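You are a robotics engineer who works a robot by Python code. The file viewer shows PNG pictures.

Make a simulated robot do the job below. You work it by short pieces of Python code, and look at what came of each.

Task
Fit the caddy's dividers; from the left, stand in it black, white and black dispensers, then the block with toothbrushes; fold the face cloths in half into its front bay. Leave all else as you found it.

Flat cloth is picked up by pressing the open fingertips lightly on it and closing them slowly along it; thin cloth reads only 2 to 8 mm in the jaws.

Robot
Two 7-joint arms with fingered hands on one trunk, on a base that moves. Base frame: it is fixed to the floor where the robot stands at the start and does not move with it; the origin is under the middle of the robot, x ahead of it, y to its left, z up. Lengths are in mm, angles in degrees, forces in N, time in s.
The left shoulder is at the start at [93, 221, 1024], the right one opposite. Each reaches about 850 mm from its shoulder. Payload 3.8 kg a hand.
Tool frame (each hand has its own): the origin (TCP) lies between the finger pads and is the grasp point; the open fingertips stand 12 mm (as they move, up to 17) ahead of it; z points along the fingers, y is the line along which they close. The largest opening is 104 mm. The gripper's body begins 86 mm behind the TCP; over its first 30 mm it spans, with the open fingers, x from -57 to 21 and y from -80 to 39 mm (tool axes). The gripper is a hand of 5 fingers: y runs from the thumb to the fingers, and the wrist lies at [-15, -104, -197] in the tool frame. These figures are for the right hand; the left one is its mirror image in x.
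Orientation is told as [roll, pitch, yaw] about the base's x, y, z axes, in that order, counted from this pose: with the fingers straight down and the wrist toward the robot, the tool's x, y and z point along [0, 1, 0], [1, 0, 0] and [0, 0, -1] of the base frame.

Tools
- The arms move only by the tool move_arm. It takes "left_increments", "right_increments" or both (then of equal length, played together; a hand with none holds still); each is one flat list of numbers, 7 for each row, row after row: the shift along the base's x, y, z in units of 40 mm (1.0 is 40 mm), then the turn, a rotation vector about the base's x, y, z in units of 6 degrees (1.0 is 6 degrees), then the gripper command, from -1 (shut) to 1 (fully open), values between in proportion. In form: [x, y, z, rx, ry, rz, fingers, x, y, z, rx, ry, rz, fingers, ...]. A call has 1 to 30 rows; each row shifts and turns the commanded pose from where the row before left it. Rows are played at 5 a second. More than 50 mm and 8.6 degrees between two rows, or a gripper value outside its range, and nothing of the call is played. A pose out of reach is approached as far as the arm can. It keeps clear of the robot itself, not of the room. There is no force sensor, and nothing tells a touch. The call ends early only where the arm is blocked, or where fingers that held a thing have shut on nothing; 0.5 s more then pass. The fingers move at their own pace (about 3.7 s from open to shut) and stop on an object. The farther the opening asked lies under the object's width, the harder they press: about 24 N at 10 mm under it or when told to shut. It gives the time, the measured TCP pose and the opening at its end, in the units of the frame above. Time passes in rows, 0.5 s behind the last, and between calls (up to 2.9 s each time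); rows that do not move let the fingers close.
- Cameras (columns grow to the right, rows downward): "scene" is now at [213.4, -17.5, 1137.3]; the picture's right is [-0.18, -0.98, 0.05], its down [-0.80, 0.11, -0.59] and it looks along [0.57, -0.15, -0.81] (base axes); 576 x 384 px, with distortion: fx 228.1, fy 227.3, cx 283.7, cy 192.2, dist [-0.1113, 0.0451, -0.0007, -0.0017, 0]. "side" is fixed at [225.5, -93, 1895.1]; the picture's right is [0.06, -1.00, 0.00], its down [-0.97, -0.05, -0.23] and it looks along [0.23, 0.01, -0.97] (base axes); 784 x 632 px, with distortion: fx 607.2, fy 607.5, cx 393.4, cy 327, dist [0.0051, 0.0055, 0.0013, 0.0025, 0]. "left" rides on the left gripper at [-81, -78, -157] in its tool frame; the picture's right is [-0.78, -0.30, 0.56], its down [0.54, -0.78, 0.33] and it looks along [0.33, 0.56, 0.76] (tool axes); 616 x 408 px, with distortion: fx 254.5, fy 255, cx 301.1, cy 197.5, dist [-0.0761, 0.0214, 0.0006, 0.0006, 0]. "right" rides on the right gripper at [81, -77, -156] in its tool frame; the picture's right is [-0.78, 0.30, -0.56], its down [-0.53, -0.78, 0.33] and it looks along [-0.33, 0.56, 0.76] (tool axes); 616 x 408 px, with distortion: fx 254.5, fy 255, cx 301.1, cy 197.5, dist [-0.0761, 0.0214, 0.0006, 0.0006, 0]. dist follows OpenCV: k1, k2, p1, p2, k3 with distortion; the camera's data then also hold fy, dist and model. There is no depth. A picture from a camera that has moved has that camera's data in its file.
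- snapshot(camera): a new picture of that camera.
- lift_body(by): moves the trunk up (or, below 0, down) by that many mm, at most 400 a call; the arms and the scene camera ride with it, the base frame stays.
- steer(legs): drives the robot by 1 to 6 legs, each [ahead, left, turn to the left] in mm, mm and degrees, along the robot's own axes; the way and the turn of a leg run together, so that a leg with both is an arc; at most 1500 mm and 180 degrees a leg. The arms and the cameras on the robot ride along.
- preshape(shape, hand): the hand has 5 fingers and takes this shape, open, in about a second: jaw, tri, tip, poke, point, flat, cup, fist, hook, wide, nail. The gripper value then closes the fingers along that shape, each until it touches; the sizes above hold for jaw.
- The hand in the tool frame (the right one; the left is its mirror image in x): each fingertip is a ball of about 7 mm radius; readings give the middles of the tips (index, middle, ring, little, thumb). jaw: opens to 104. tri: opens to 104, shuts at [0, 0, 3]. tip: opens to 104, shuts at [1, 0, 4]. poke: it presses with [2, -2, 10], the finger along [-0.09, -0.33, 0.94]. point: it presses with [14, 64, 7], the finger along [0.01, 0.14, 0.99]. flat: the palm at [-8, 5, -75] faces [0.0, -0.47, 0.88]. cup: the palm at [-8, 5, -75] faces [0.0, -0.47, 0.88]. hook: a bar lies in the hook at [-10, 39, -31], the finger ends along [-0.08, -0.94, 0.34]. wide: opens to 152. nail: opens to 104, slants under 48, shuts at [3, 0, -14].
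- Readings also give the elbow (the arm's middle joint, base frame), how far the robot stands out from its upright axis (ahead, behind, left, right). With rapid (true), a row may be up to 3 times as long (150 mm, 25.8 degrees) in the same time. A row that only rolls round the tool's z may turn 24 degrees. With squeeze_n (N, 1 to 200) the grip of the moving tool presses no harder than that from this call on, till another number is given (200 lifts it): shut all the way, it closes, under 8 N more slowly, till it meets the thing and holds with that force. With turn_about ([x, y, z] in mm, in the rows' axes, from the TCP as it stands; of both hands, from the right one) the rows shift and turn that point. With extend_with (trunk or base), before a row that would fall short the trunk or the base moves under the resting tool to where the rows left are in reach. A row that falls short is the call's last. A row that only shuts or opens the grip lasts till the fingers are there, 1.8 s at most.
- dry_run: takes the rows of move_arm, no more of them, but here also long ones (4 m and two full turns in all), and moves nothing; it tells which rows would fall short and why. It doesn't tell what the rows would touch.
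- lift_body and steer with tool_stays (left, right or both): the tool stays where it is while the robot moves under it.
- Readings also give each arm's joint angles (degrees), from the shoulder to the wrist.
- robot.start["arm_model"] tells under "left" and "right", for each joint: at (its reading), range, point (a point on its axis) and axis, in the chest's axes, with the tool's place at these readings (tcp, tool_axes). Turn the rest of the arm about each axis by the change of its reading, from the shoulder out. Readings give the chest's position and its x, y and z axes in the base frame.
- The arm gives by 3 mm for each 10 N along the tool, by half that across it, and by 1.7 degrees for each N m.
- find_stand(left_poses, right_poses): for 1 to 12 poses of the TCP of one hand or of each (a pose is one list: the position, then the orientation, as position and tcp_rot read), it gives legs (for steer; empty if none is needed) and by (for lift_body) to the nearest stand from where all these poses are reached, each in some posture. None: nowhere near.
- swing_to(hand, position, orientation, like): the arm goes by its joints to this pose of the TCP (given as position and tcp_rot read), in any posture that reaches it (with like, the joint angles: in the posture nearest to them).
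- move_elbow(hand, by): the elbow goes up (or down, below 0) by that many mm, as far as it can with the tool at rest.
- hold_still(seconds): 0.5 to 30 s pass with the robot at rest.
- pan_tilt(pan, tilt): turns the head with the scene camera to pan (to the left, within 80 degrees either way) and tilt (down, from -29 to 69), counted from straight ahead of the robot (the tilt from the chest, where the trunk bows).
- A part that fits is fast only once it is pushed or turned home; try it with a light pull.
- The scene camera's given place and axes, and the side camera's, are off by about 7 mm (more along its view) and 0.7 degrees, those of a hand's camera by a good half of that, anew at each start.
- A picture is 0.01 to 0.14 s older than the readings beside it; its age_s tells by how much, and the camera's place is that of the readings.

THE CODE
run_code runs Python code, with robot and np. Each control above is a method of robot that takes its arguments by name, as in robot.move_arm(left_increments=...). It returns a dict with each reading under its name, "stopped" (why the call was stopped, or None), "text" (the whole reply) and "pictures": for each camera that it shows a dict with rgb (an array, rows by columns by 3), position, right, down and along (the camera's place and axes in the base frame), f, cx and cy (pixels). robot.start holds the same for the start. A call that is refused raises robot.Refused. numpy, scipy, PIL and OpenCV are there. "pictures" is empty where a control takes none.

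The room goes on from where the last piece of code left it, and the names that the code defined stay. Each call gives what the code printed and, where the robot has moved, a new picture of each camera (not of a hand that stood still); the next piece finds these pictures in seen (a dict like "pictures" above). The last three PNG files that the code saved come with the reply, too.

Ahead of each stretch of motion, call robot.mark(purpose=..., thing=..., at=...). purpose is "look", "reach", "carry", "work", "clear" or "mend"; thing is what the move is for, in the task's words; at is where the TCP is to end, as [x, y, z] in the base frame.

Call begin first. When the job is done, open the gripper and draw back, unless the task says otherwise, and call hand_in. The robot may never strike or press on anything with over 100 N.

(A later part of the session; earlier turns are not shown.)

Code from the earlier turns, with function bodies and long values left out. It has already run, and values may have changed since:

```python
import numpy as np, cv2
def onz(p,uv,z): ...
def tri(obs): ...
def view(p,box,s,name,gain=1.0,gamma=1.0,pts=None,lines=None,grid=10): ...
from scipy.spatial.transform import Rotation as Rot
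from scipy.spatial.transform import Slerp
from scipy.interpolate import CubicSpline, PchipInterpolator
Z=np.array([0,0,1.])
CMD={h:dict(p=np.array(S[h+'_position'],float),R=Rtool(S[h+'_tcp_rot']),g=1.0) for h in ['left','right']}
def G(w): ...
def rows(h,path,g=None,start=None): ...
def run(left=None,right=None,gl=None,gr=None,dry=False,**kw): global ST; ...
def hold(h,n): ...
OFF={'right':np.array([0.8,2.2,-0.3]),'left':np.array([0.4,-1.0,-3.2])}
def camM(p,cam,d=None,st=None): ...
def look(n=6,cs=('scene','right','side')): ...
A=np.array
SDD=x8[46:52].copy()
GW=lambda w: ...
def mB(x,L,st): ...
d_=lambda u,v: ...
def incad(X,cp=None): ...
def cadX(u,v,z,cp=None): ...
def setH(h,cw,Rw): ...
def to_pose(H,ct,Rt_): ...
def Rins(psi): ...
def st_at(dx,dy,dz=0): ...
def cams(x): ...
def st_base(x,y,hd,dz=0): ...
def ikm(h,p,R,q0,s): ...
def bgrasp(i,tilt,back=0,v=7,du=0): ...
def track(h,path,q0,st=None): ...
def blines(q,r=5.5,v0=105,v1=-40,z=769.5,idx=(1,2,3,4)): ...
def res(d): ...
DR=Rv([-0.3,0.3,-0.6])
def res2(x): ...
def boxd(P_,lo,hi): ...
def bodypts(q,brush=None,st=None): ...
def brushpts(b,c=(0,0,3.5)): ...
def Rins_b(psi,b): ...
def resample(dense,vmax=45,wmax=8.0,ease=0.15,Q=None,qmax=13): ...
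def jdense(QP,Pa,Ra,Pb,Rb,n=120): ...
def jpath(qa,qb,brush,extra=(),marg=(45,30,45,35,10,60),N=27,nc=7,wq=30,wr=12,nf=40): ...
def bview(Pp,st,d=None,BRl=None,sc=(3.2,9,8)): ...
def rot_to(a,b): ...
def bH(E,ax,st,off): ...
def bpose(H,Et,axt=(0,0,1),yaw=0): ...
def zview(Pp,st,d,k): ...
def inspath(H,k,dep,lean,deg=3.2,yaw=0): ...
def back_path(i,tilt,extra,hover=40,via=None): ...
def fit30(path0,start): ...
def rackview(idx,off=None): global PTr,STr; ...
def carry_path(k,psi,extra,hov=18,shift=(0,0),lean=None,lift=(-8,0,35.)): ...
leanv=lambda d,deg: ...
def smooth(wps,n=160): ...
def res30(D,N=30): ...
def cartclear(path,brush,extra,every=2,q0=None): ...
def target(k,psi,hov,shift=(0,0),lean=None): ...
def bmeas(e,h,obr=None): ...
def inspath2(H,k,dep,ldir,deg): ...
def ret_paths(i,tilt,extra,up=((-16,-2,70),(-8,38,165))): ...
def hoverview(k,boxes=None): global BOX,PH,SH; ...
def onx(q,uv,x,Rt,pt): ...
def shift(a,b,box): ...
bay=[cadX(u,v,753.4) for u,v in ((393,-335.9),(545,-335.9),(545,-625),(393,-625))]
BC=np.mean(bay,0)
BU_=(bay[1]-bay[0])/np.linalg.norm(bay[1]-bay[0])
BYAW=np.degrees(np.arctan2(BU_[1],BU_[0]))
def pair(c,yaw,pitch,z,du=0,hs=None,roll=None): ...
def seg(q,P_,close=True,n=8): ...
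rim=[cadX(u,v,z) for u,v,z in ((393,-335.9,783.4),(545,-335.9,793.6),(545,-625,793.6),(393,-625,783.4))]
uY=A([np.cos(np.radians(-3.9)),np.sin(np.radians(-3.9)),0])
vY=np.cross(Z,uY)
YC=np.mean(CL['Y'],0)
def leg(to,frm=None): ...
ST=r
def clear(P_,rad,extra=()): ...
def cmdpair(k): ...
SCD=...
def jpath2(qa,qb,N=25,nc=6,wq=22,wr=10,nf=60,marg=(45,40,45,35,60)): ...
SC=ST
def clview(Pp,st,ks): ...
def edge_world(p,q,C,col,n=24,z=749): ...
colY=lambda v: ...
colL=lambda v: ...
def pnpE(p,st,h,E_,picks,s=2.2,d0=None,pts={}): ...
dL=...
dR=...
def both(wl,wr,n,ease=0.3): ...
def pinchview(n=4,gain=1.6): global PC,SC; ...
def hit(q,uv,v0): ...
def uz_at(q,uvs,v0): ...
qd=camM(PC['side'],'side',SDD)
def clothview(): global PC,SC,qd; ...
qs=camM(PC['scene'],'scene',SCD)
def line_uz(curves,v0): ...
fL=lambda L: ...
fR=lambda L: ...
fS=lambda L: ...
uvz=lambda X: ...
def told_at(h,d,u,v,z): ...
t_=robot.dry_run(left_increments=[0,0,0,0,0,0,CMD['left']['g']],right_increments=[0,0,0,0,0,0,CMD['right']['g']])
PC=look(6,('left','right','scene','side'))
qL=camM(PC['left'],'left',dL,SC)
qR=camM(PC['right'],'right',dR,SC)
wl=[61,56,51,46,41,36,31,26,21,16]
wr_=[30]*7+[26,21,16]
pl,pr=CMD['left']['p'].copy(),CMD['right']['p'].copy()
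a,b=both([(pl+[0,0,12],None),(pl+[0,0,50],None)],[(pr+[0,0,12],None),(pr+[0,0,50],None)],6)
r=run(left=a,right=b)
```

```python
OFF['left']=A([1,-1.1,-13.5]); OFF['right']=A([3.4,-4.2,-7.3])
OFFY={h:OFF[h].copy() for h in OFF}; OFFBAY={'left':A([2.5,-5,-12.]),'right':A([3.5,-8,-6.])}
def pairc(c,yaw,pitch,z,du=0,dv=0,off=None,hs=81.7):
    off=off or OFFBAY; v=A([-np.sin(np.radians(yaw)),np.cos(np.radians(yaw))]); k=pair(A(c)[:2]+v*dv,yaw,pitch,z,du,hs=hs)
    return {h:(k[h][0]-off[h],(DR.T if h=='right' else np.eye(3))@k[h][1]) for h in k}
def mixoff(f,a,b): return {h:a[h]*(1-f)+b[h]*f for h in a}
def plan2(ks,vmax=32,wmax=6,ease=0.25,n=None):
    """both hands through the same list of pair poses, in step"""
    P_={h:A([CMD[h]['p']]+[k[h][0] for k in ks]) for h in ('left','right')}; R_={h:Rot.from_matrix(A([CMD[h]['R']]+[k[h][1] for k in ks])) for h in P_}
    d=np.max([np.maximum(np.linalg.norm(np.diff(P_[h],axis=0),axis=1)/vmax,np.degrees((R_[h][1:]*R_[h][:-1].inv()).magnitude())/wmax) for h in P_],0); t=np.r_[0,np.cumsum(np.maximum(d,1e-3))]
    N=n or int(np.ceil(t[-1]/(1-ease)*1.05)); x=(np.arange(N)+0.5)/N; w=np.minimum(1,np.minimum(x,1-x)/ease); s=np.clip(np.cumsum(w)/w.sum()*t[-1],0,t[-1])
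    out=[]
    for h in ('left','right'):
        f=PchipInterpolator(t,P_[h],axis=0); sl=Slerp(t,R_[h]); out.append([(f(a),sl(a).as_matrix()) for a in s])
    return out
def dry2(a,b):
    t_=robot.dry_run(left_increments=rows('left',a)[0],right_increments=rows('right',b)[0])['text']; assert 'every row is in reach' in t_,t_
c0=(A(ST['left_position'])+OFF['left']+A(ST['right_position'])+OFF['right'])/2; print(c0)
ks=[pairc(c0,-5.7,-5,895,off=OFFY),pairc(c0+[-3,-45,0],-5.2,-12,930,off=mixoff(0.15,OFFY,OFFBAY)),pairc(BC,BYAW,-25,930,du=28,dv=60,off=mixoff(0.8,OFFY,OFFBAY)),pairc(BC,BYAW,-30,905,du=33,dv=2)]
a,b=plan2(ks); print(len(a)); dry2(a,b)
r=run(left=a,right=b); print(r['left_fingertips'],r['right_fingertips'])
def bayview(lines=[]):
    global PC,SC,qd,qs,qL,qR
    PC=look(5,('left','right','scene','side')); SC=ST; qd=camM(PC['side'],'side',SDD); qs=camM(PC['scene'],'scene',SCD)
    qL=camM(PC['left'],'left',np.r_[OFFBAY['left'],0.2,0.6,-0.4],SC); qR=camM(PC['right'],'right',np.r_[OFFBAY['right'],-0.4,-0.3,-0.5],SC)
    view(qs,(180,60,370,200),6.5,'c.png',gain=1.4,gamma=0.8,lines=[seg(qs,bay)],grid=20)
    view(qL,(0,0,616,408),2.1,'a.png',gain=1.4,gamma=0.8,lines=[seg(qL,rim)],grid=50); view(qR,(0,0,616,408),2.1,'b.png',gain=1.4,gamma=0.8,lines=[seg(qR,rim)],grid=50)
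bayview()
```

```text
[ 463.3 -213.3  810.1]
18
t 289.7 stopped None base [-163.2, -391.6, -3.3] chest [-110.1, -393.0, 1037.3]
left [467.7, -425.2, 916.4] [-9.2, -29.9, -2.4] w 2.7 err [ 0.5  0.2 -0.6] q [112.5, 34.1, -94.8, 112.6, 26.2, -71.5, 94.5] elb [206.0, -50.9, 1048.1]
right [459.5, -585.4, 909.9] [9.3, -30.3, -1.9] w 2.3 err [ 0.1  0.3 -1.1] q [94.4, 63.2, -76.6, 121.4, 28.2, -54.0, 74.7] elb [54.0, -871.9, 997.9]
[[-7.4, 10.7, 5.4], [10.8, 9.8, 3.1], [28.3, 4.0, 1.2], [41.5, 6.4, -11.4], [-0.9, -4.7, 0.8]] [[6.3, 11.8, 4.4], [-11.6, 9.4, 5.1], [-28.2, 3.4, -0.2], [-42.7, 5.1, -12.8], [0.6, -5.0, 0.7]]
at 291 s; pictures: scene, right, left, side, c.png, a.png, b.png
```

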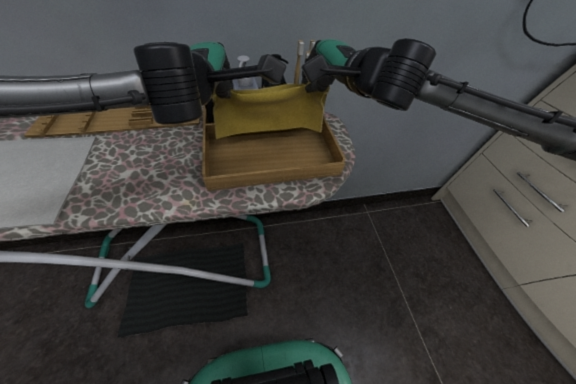

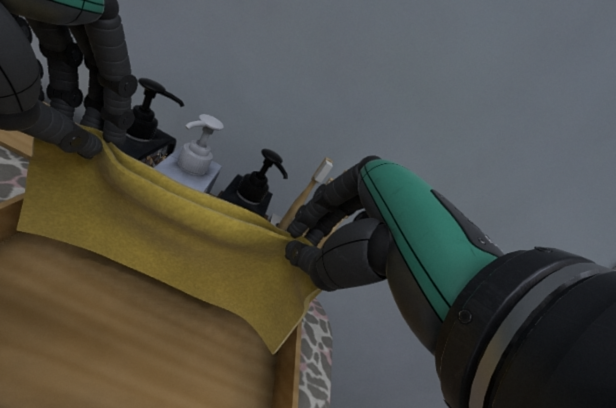

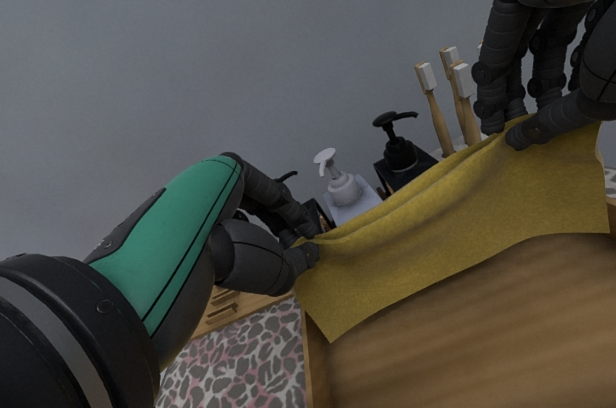

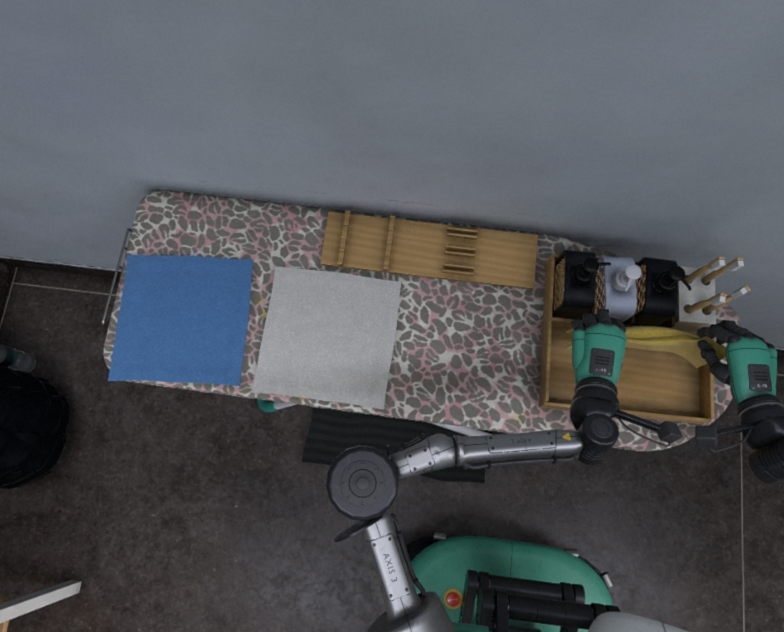

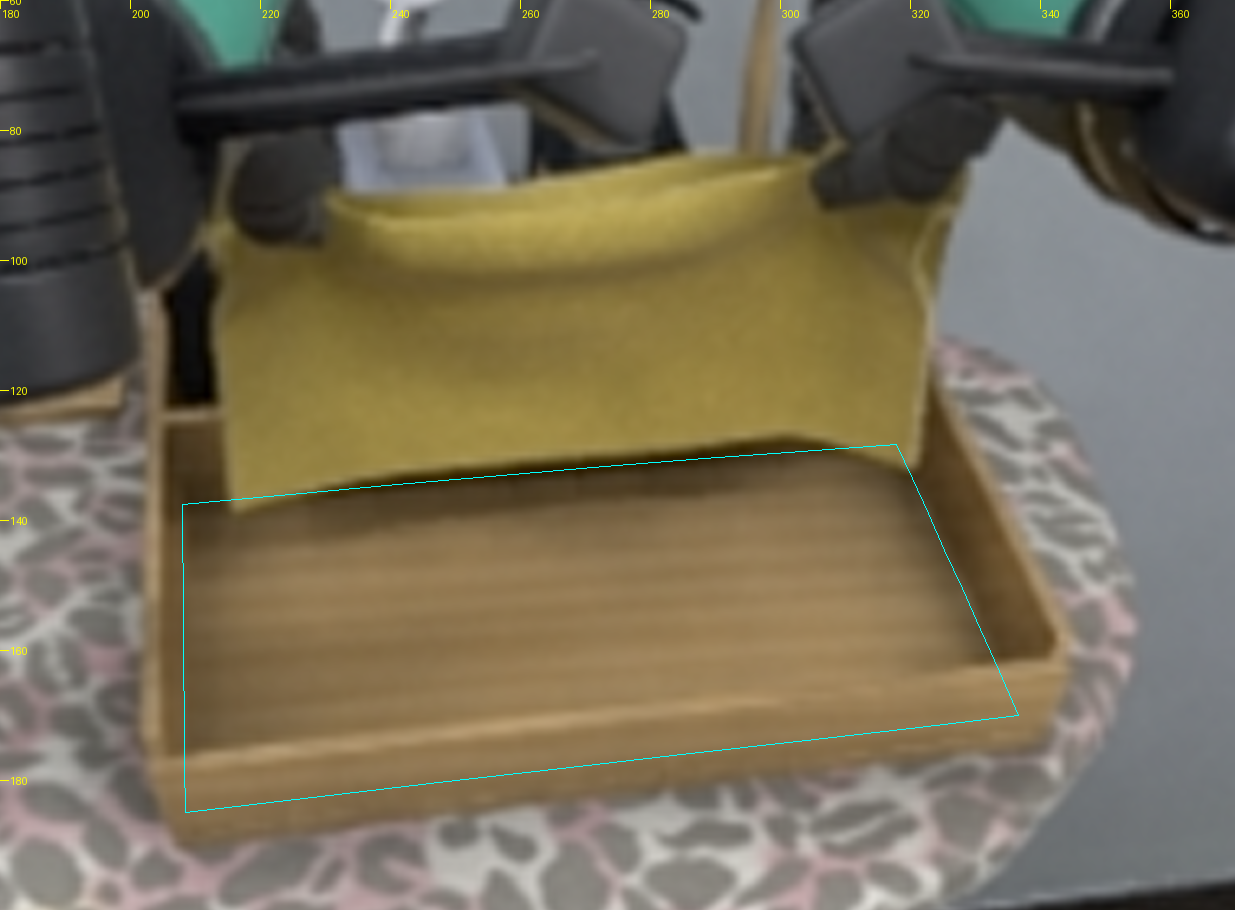

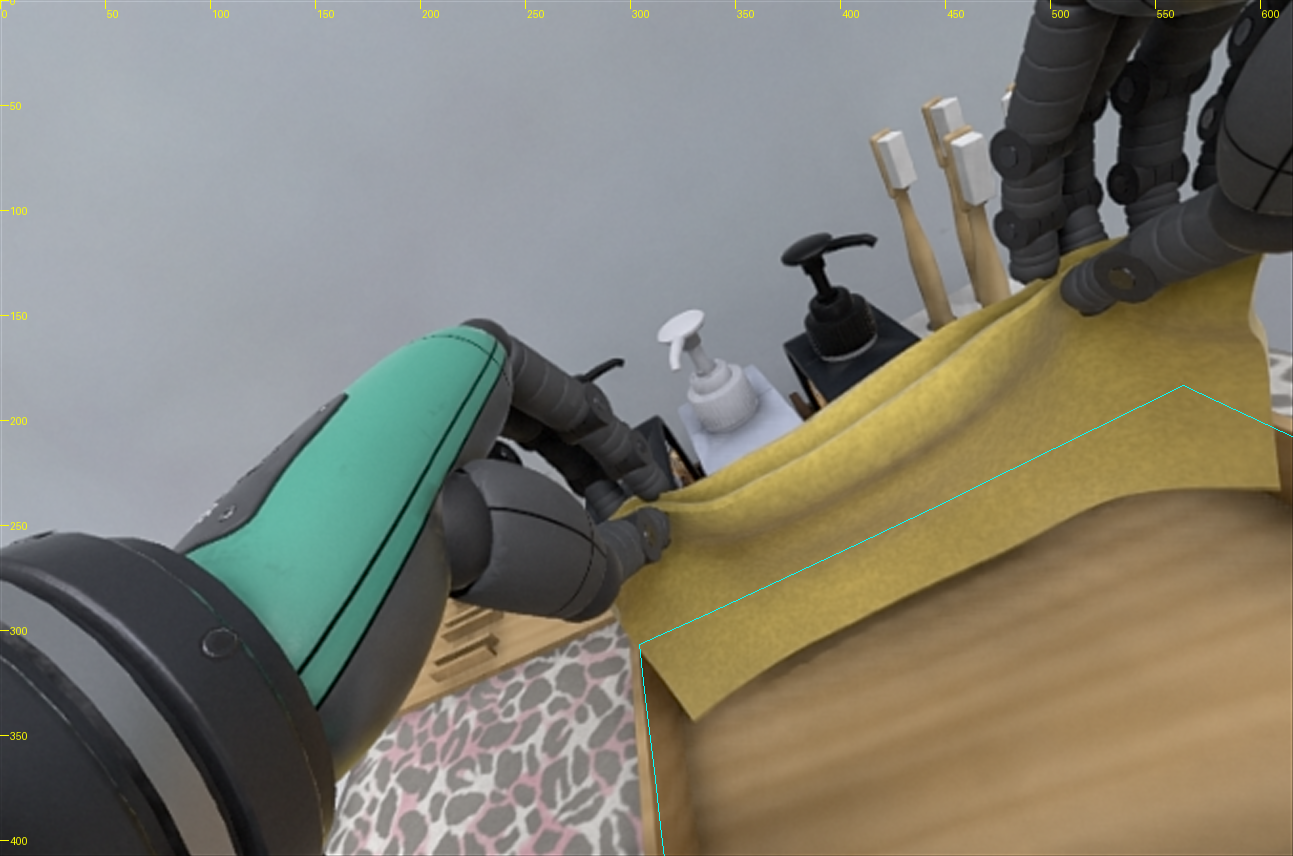

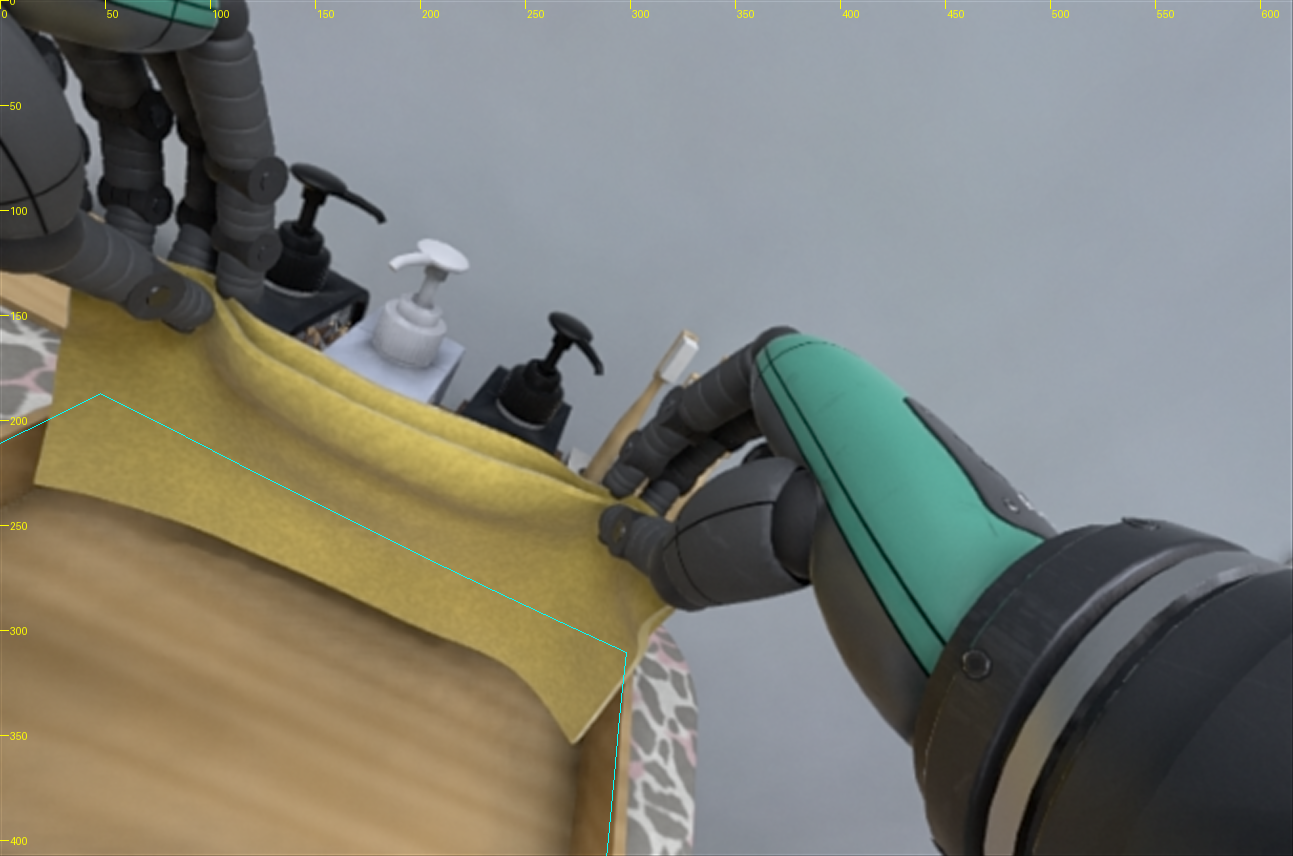

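```python
BV_=np.cross(Z,BU_); inb=lambda X: np.round([(A(X)-BC)@BU_,(A(X)-BC)@BV_,X[2]],1).tolist()
sS=lambda x,y:(180+x/6.5,60+y/6.5); sH=lambda x,y:(x/2.1,y/2.1)
X,er=tri([(qL,sH(694,720)),(qR,sH(35,484)),(qs,sS(232,513))]); print('left corner',inb(X),er)
X,er=tri([(qL,sH(1281,490)),(qR,sH(575,743)),(qs,sS(918,468)),(qd,(699,366))]); print('right corner',inb(X),er)
X,er=tri([(qL,sH(1130,492)),(qR,sH(505,662)),(qs,sS(790,433))]); print('kink',inb(X),er)
for h in ('left','right'): print(h,inb(A(SC[h+'_position'])+OFFBAY[h]))
view(qd,(530,270,784,440),5,'c.png',gain=1.4,gamma=0.8,lines=[seg(qd,bay)],grid=20)
X,er=tri([(qL,sH(962,136)),(qd,(721,294.3))]); print('fl brush head',inb(X),er)
```

```text
left corner [24.0, 120.7, 791.7] [array([0.1, 0.9]), array([ 1. , -0.2]), array([-0.1, -0.1])]
right corner [17.4, -125.3, 790.0] [array([ 3.1, -1.7]), array([2.6, 1.2]), array([-1.1,  0.3]), array([-1.3, -0.4])]
kink [30.5, -79.1, 803.4] [array([-2.1,  2.5]), array([2.2, 2.4]), array([-0.4, -0.9])]
left [33.5, 83.9, 904.4]
right [33.1, -79.4, 903.9]
fl brush head [107.2, -93.6, 937.8] [array([-0.9,  0.7]), array([0.5, 0.2])]
at 291 s; pictures: c.png
```

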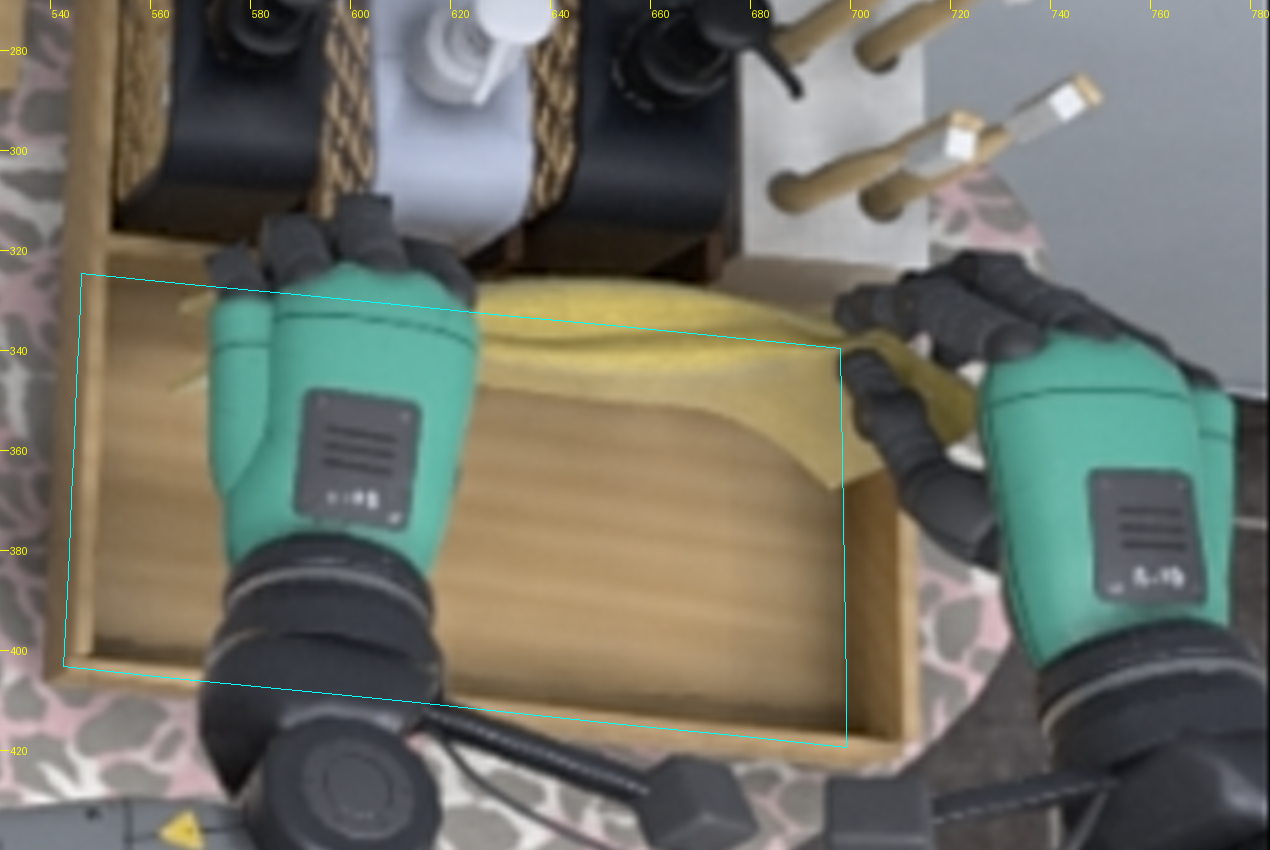

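```python
ks=[pairc(BC,BYAW,-34,886,du=38,dv=2),pairc(BC,BYAW,-43,877,du=58,dv=2),pairc(BC,BYAW,-45,869,du=62,dv=2)]
a,b=plan2(ks,vmax=14,wmax=4); print(len(a)); dry2(a,b)
r=run(left=a,right=b); print(r['left_fingertips'],r['right_fingertips']); bayview()
view(qd,(530,270,784,440),4.5,'d.png',gain=1.4,gamma=0.8,lines=[seg(qd,bay)],grid=20)
```

```text
7
t 292.6 stopped None base [-163.2, -391.6, -3.3] chest [-110.0, -393.0, 1037.1]
left [496.7, -427.4, 880.3] [-8.8, -44.8, -2.6] w 2.3 err [ 0.5 -0.8 -0.7] q [105.2, 32.1, -101.8, 109.2, -1.4, -70.4, 105.8] elb [211.1, -60.0, 1011.9]
right [488.7, -586.5, 873.6] [9.4, -45.1, -1.8] w 1.6 err [ 0.4  0.4 -1.4] q [82.2, 61.2, -77.9, 117.4, -7.6, -46.1, 94.0] elb [53.1, -867.1, 962.0]
[[-5.6, 11.4, 5.3], [12.0, 10.0, 4.9], [28.5, 2.8, 0.2], [42.1, 4.3, -12.0], [-1.7, -3.9, 1.6]] [[5.1, 12.6, 4.7], [-12.2, 10.0, 5.4], [-28.2, 3.4, -0.2], [-42.7, 5.1, -12.8], [1.1, -4.0, 1.0]]
at 293 s; pictures: scene, right, left, side, a.png, b.png, d.png
```

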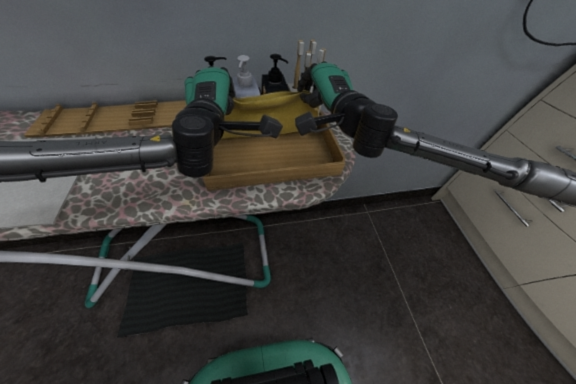

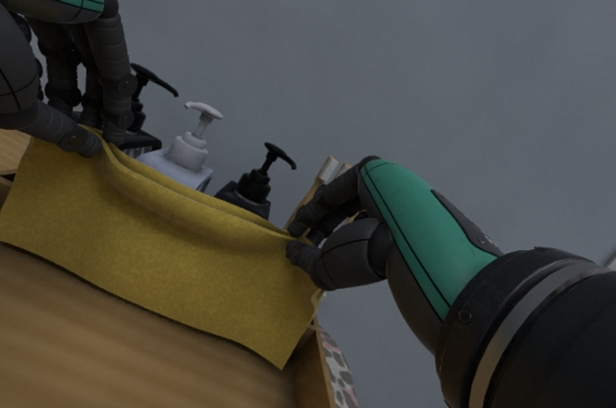

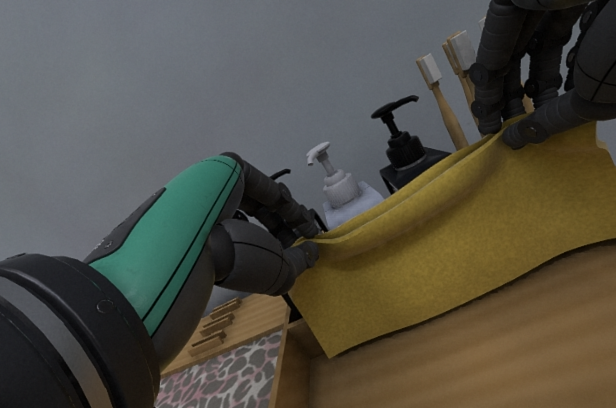

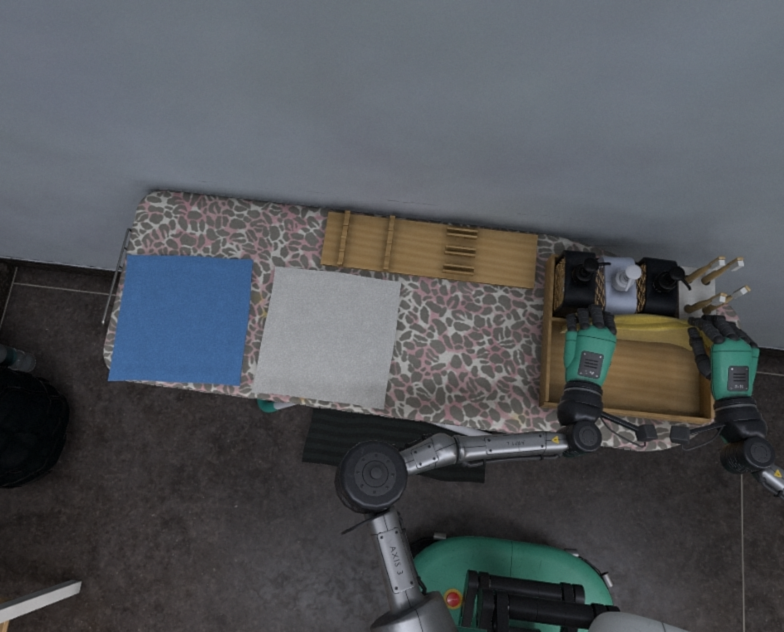

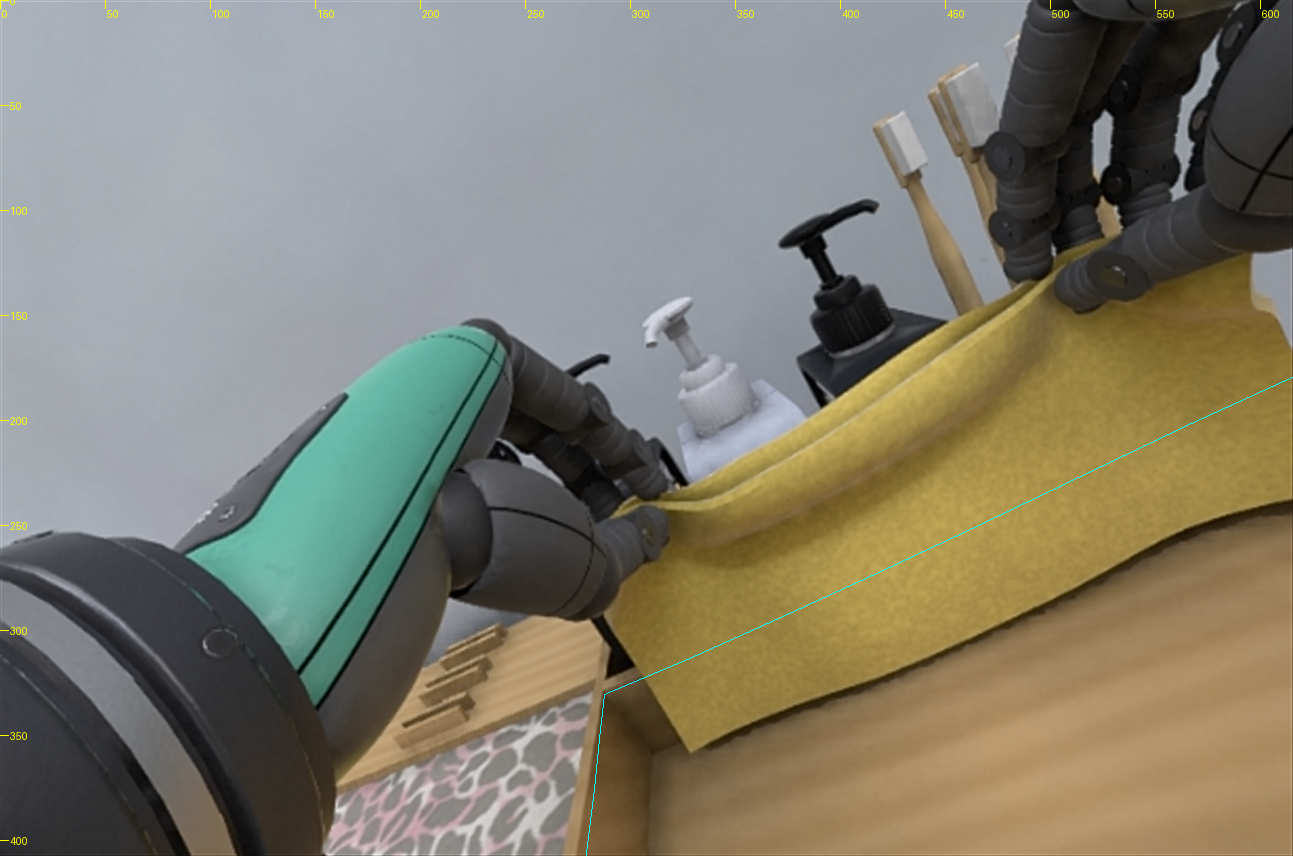

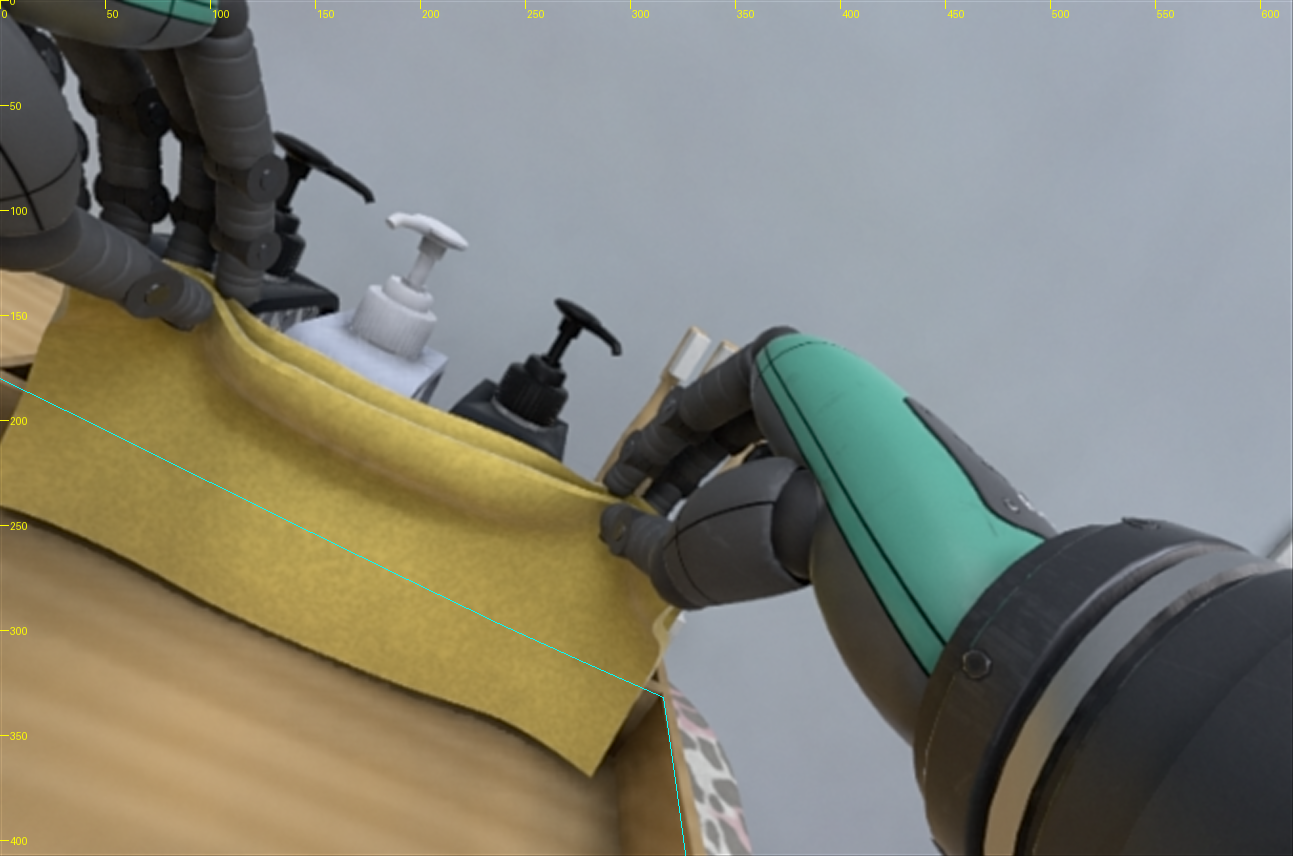

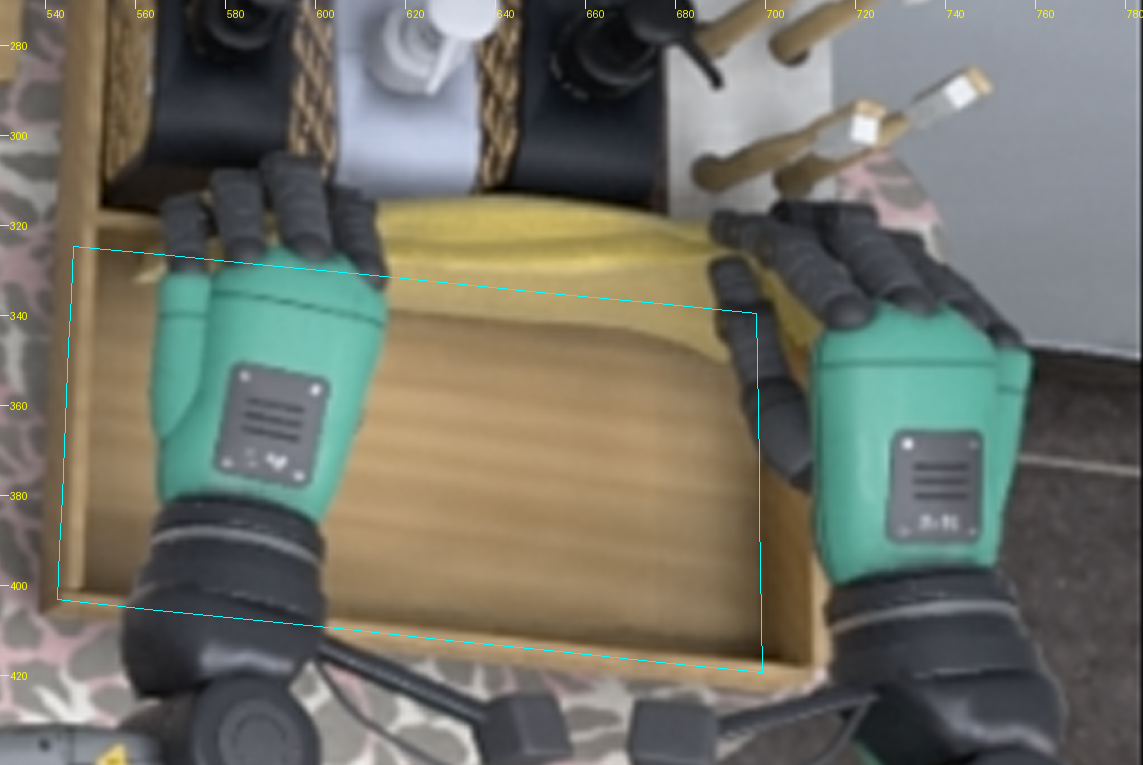

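```python
def laypath(dz=0,dv=2,uend=-52):
    return [pairc(BC,BYAW,p_,z+dz*f,du=u,dv=dv) for u,z,p_,f in ((54,860,-43,1),(40,852,-39,1),(18,838,-33,1),(-6,818,-26,1),(-30,797,-18,0.8),(-45,786,-12,0.4),(uend,783,-10,0.2))]
a,b=plan2(laypath(),vmax=13,wmax=4,ease=0.15); print(len(a)); dry2(a,b)
r=run(left=a,right=b); print(r['left_fingertips'],r['right_fingertips']); bayview()
view(qd,(530,270,784,440),4.5,'d.png',gain=1.4,gamma=0.8,lines=[seg(qd,bay)],grid=20)
```

```text
14
t 295.9 stopped None base [-163.2, -391.6, -3.3] chest [-110.1, -393.0, 1037.4]
left [382.9, -422.1, 794.2] [-8.8, -9.7, -2.7] w 2.2 err [ 0.6 -0.3 -0.8] q [103.8, 35.0, -97.3, 118.3, 35.8, -74.4, 96.7] elb [205.1, -46.9, 1008.0]
right [375.0, -581.7, 788.3] [9.5, -10.5, -1.9] w 0.3 err [ 0.6  0.4 -0.7] q [88.2, 67.4, -82.7, 127.7, 36.8, -57.6, 74.8] elb [32.0, -882.0, 985.0]
[[-5.8, 9.8, 4.2], [11.6, 9.2, 4.3], [28.5, 2.8, 0.2], [42.1, 4.3, -12.0], [-2.3, -5.6, 2.3]] [[6.6, 10.6, 5.4], [-9.6, 8.5, 4.7], [-28.0, 2.3, -0.1], [-42.8, 4.0, -12.6], [2.4, -5.9, 1.9]]
at 296 s; pictures: scene, right, left, side, a.png, b.png, d.png
```

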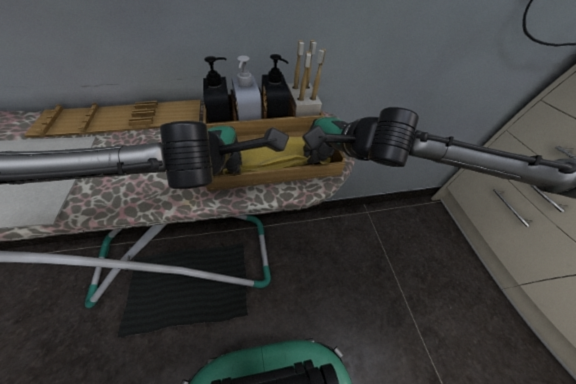

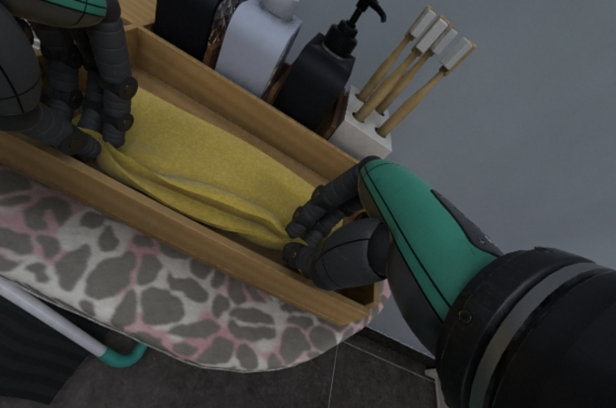

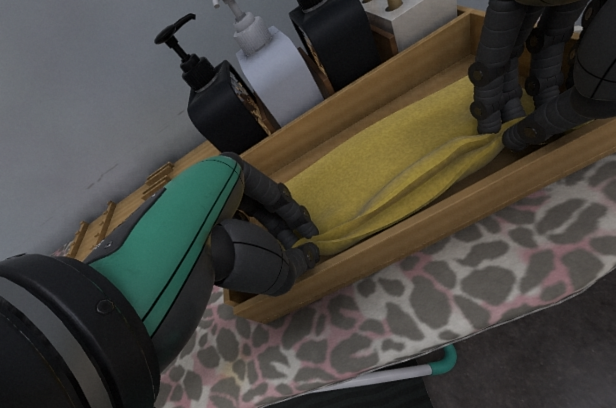

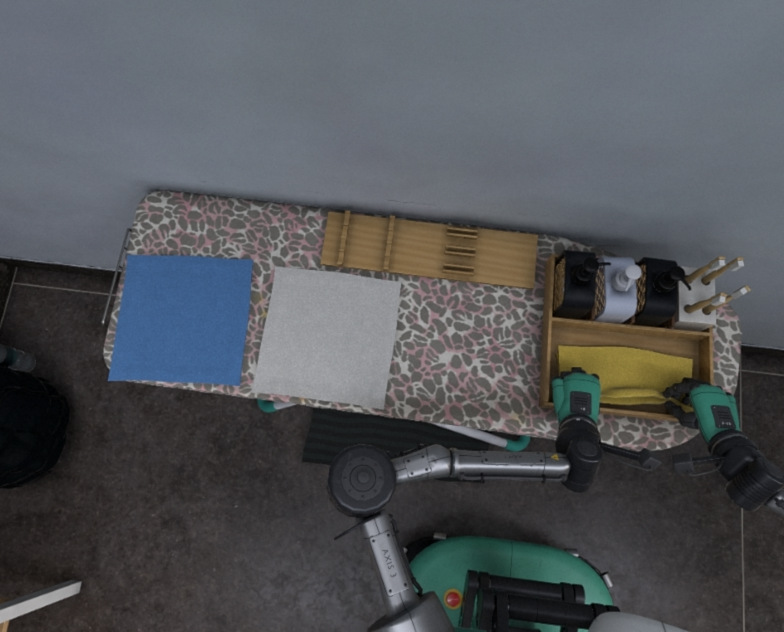

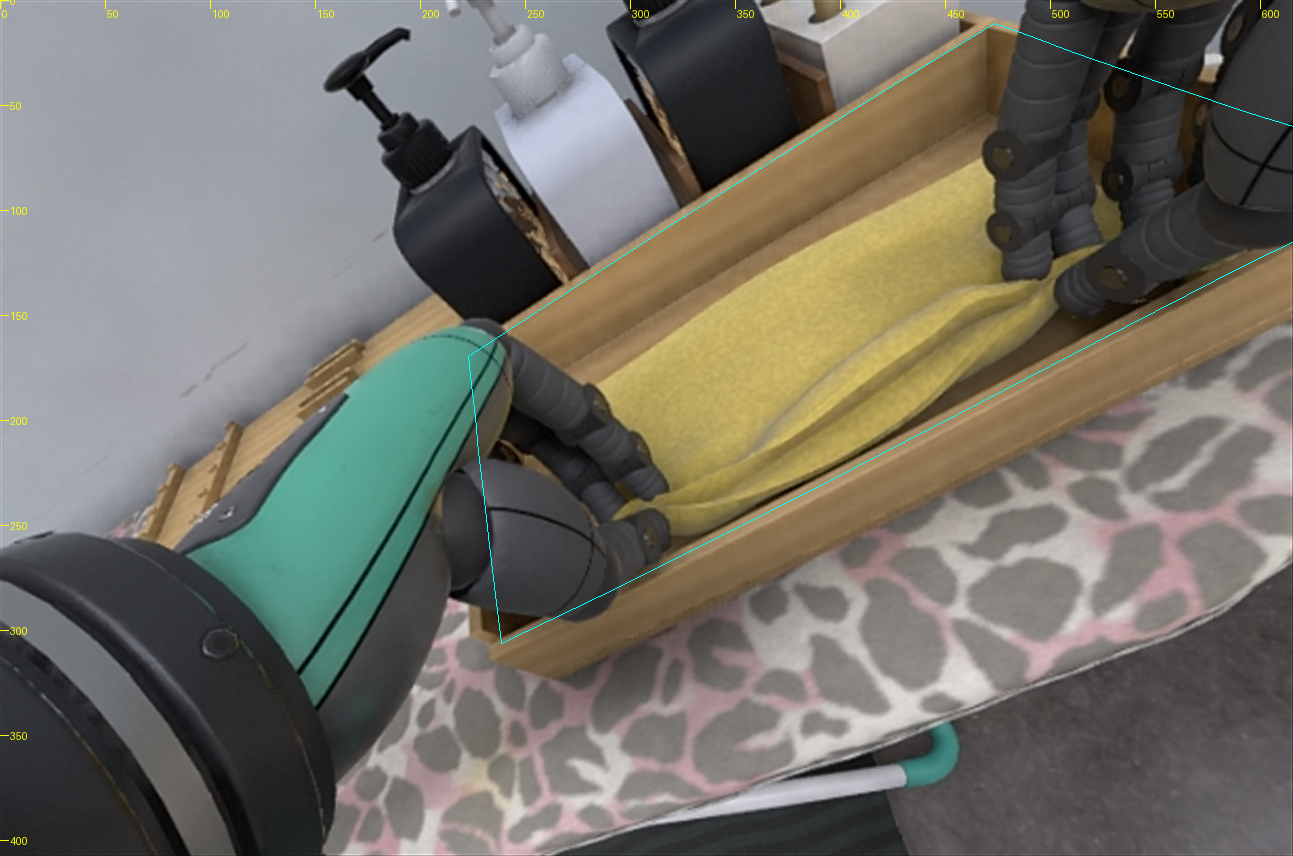

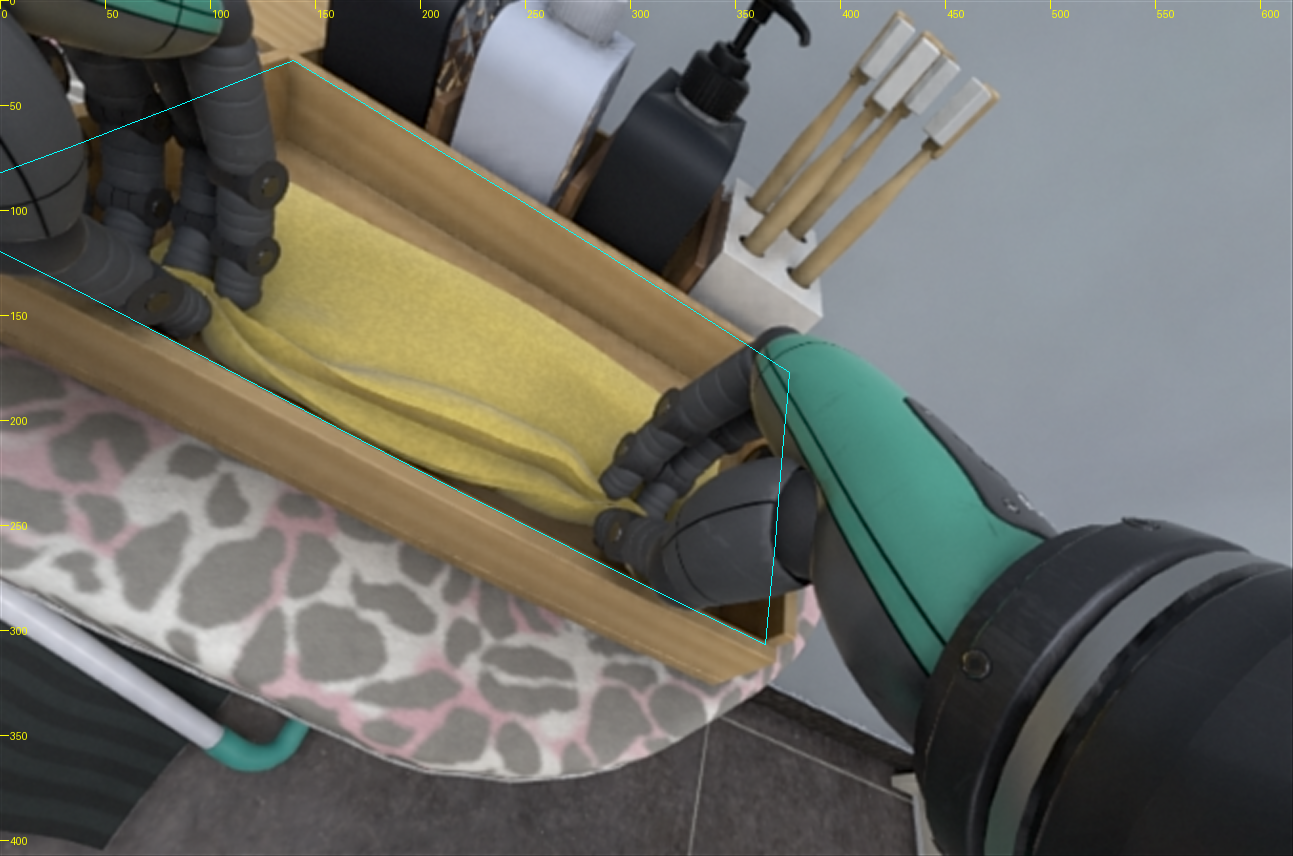

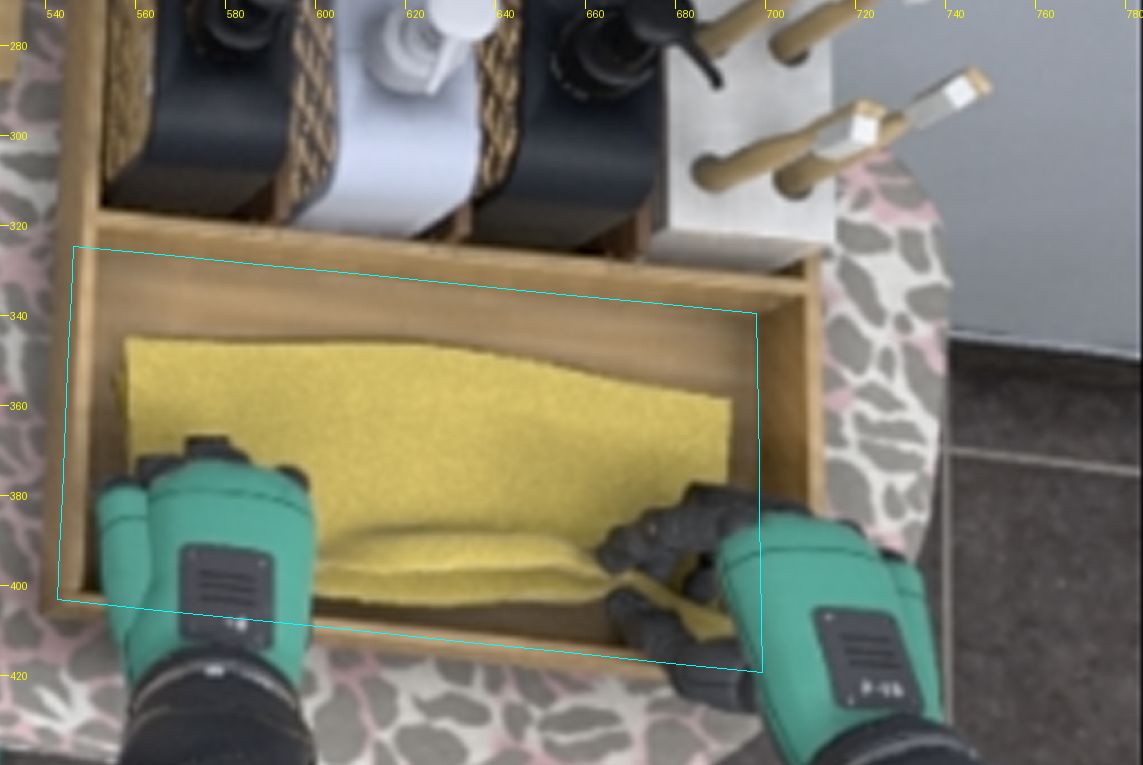

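```python
robot.mark(purpose='clear',thing='yellow face cloth',at=[float(x) for x in pairc(BC,BYAW,-10,860,du=-30)['right'][0]])
a,b=plan2([pairc(BC,BYAW,-10,777,du=-41,dv=0)],n=3)
k1=pairc(BC,BYAW,-10,778,du=-35); k2=pairc(BC,BYAW,-10,779,du=-30)
a+=[k1['left'],k2['left'],k2['left']]; b+=[k1['right'],k2['right'],k2['right']]
r=run(left=a,right=b,gl=[-1]*3+[G(26)]*3,gr=[-1]*3+[GW(26)]*3); print(r['left_fingertips'],r['right_fingertips']); bayview()
view(qd,(530,270,784,440),4.5,'d.png',gain=1.4,gamma=0.8,lines=[seg(qd,bay)],grid=20)
```

```text
t 297.6 stopped None base [-163.2, -391.6, -3.3] chest [-110.2, -392.9, 1037.4]
left [404.6, -425.2, 790.0] [-8.9, -9.7, -2.7] w 27.2 err [ 0.4 -0.4 -1. ] q [103.1, 33.5, -96.8, 113.4, 36.2, -71.8, 94.4] elb [207.1, -53.3, 1005.0]
right [396.6, -584.9, 784.9] [9.5, -10.5, -1.9] w 27.4 err [ 0.3  0.1 -0.1] q [88.1, 64.9, -82.3, 122.8, 37.9, -56.0, 72.5] elb [43.0, -876.1, 981.1]
[[-6.9, 21.2, 4.4], [11.5, 20.7, 3.9], [26.7, 20.8, -0.4], [41.5, 21.7, -12.5], [-0.3, -23.2, 2.9]] [[6.7, 19.8, 4.7], [-10.4, 20.5, 4.4], [-27.9, 21.0, 0.2], [-43.3, 21.4, -12.0], [0.1, -22.8, 3.2]]
at 298 s; pictures: scene, right, left, side, a.png, b.png, d.png
```

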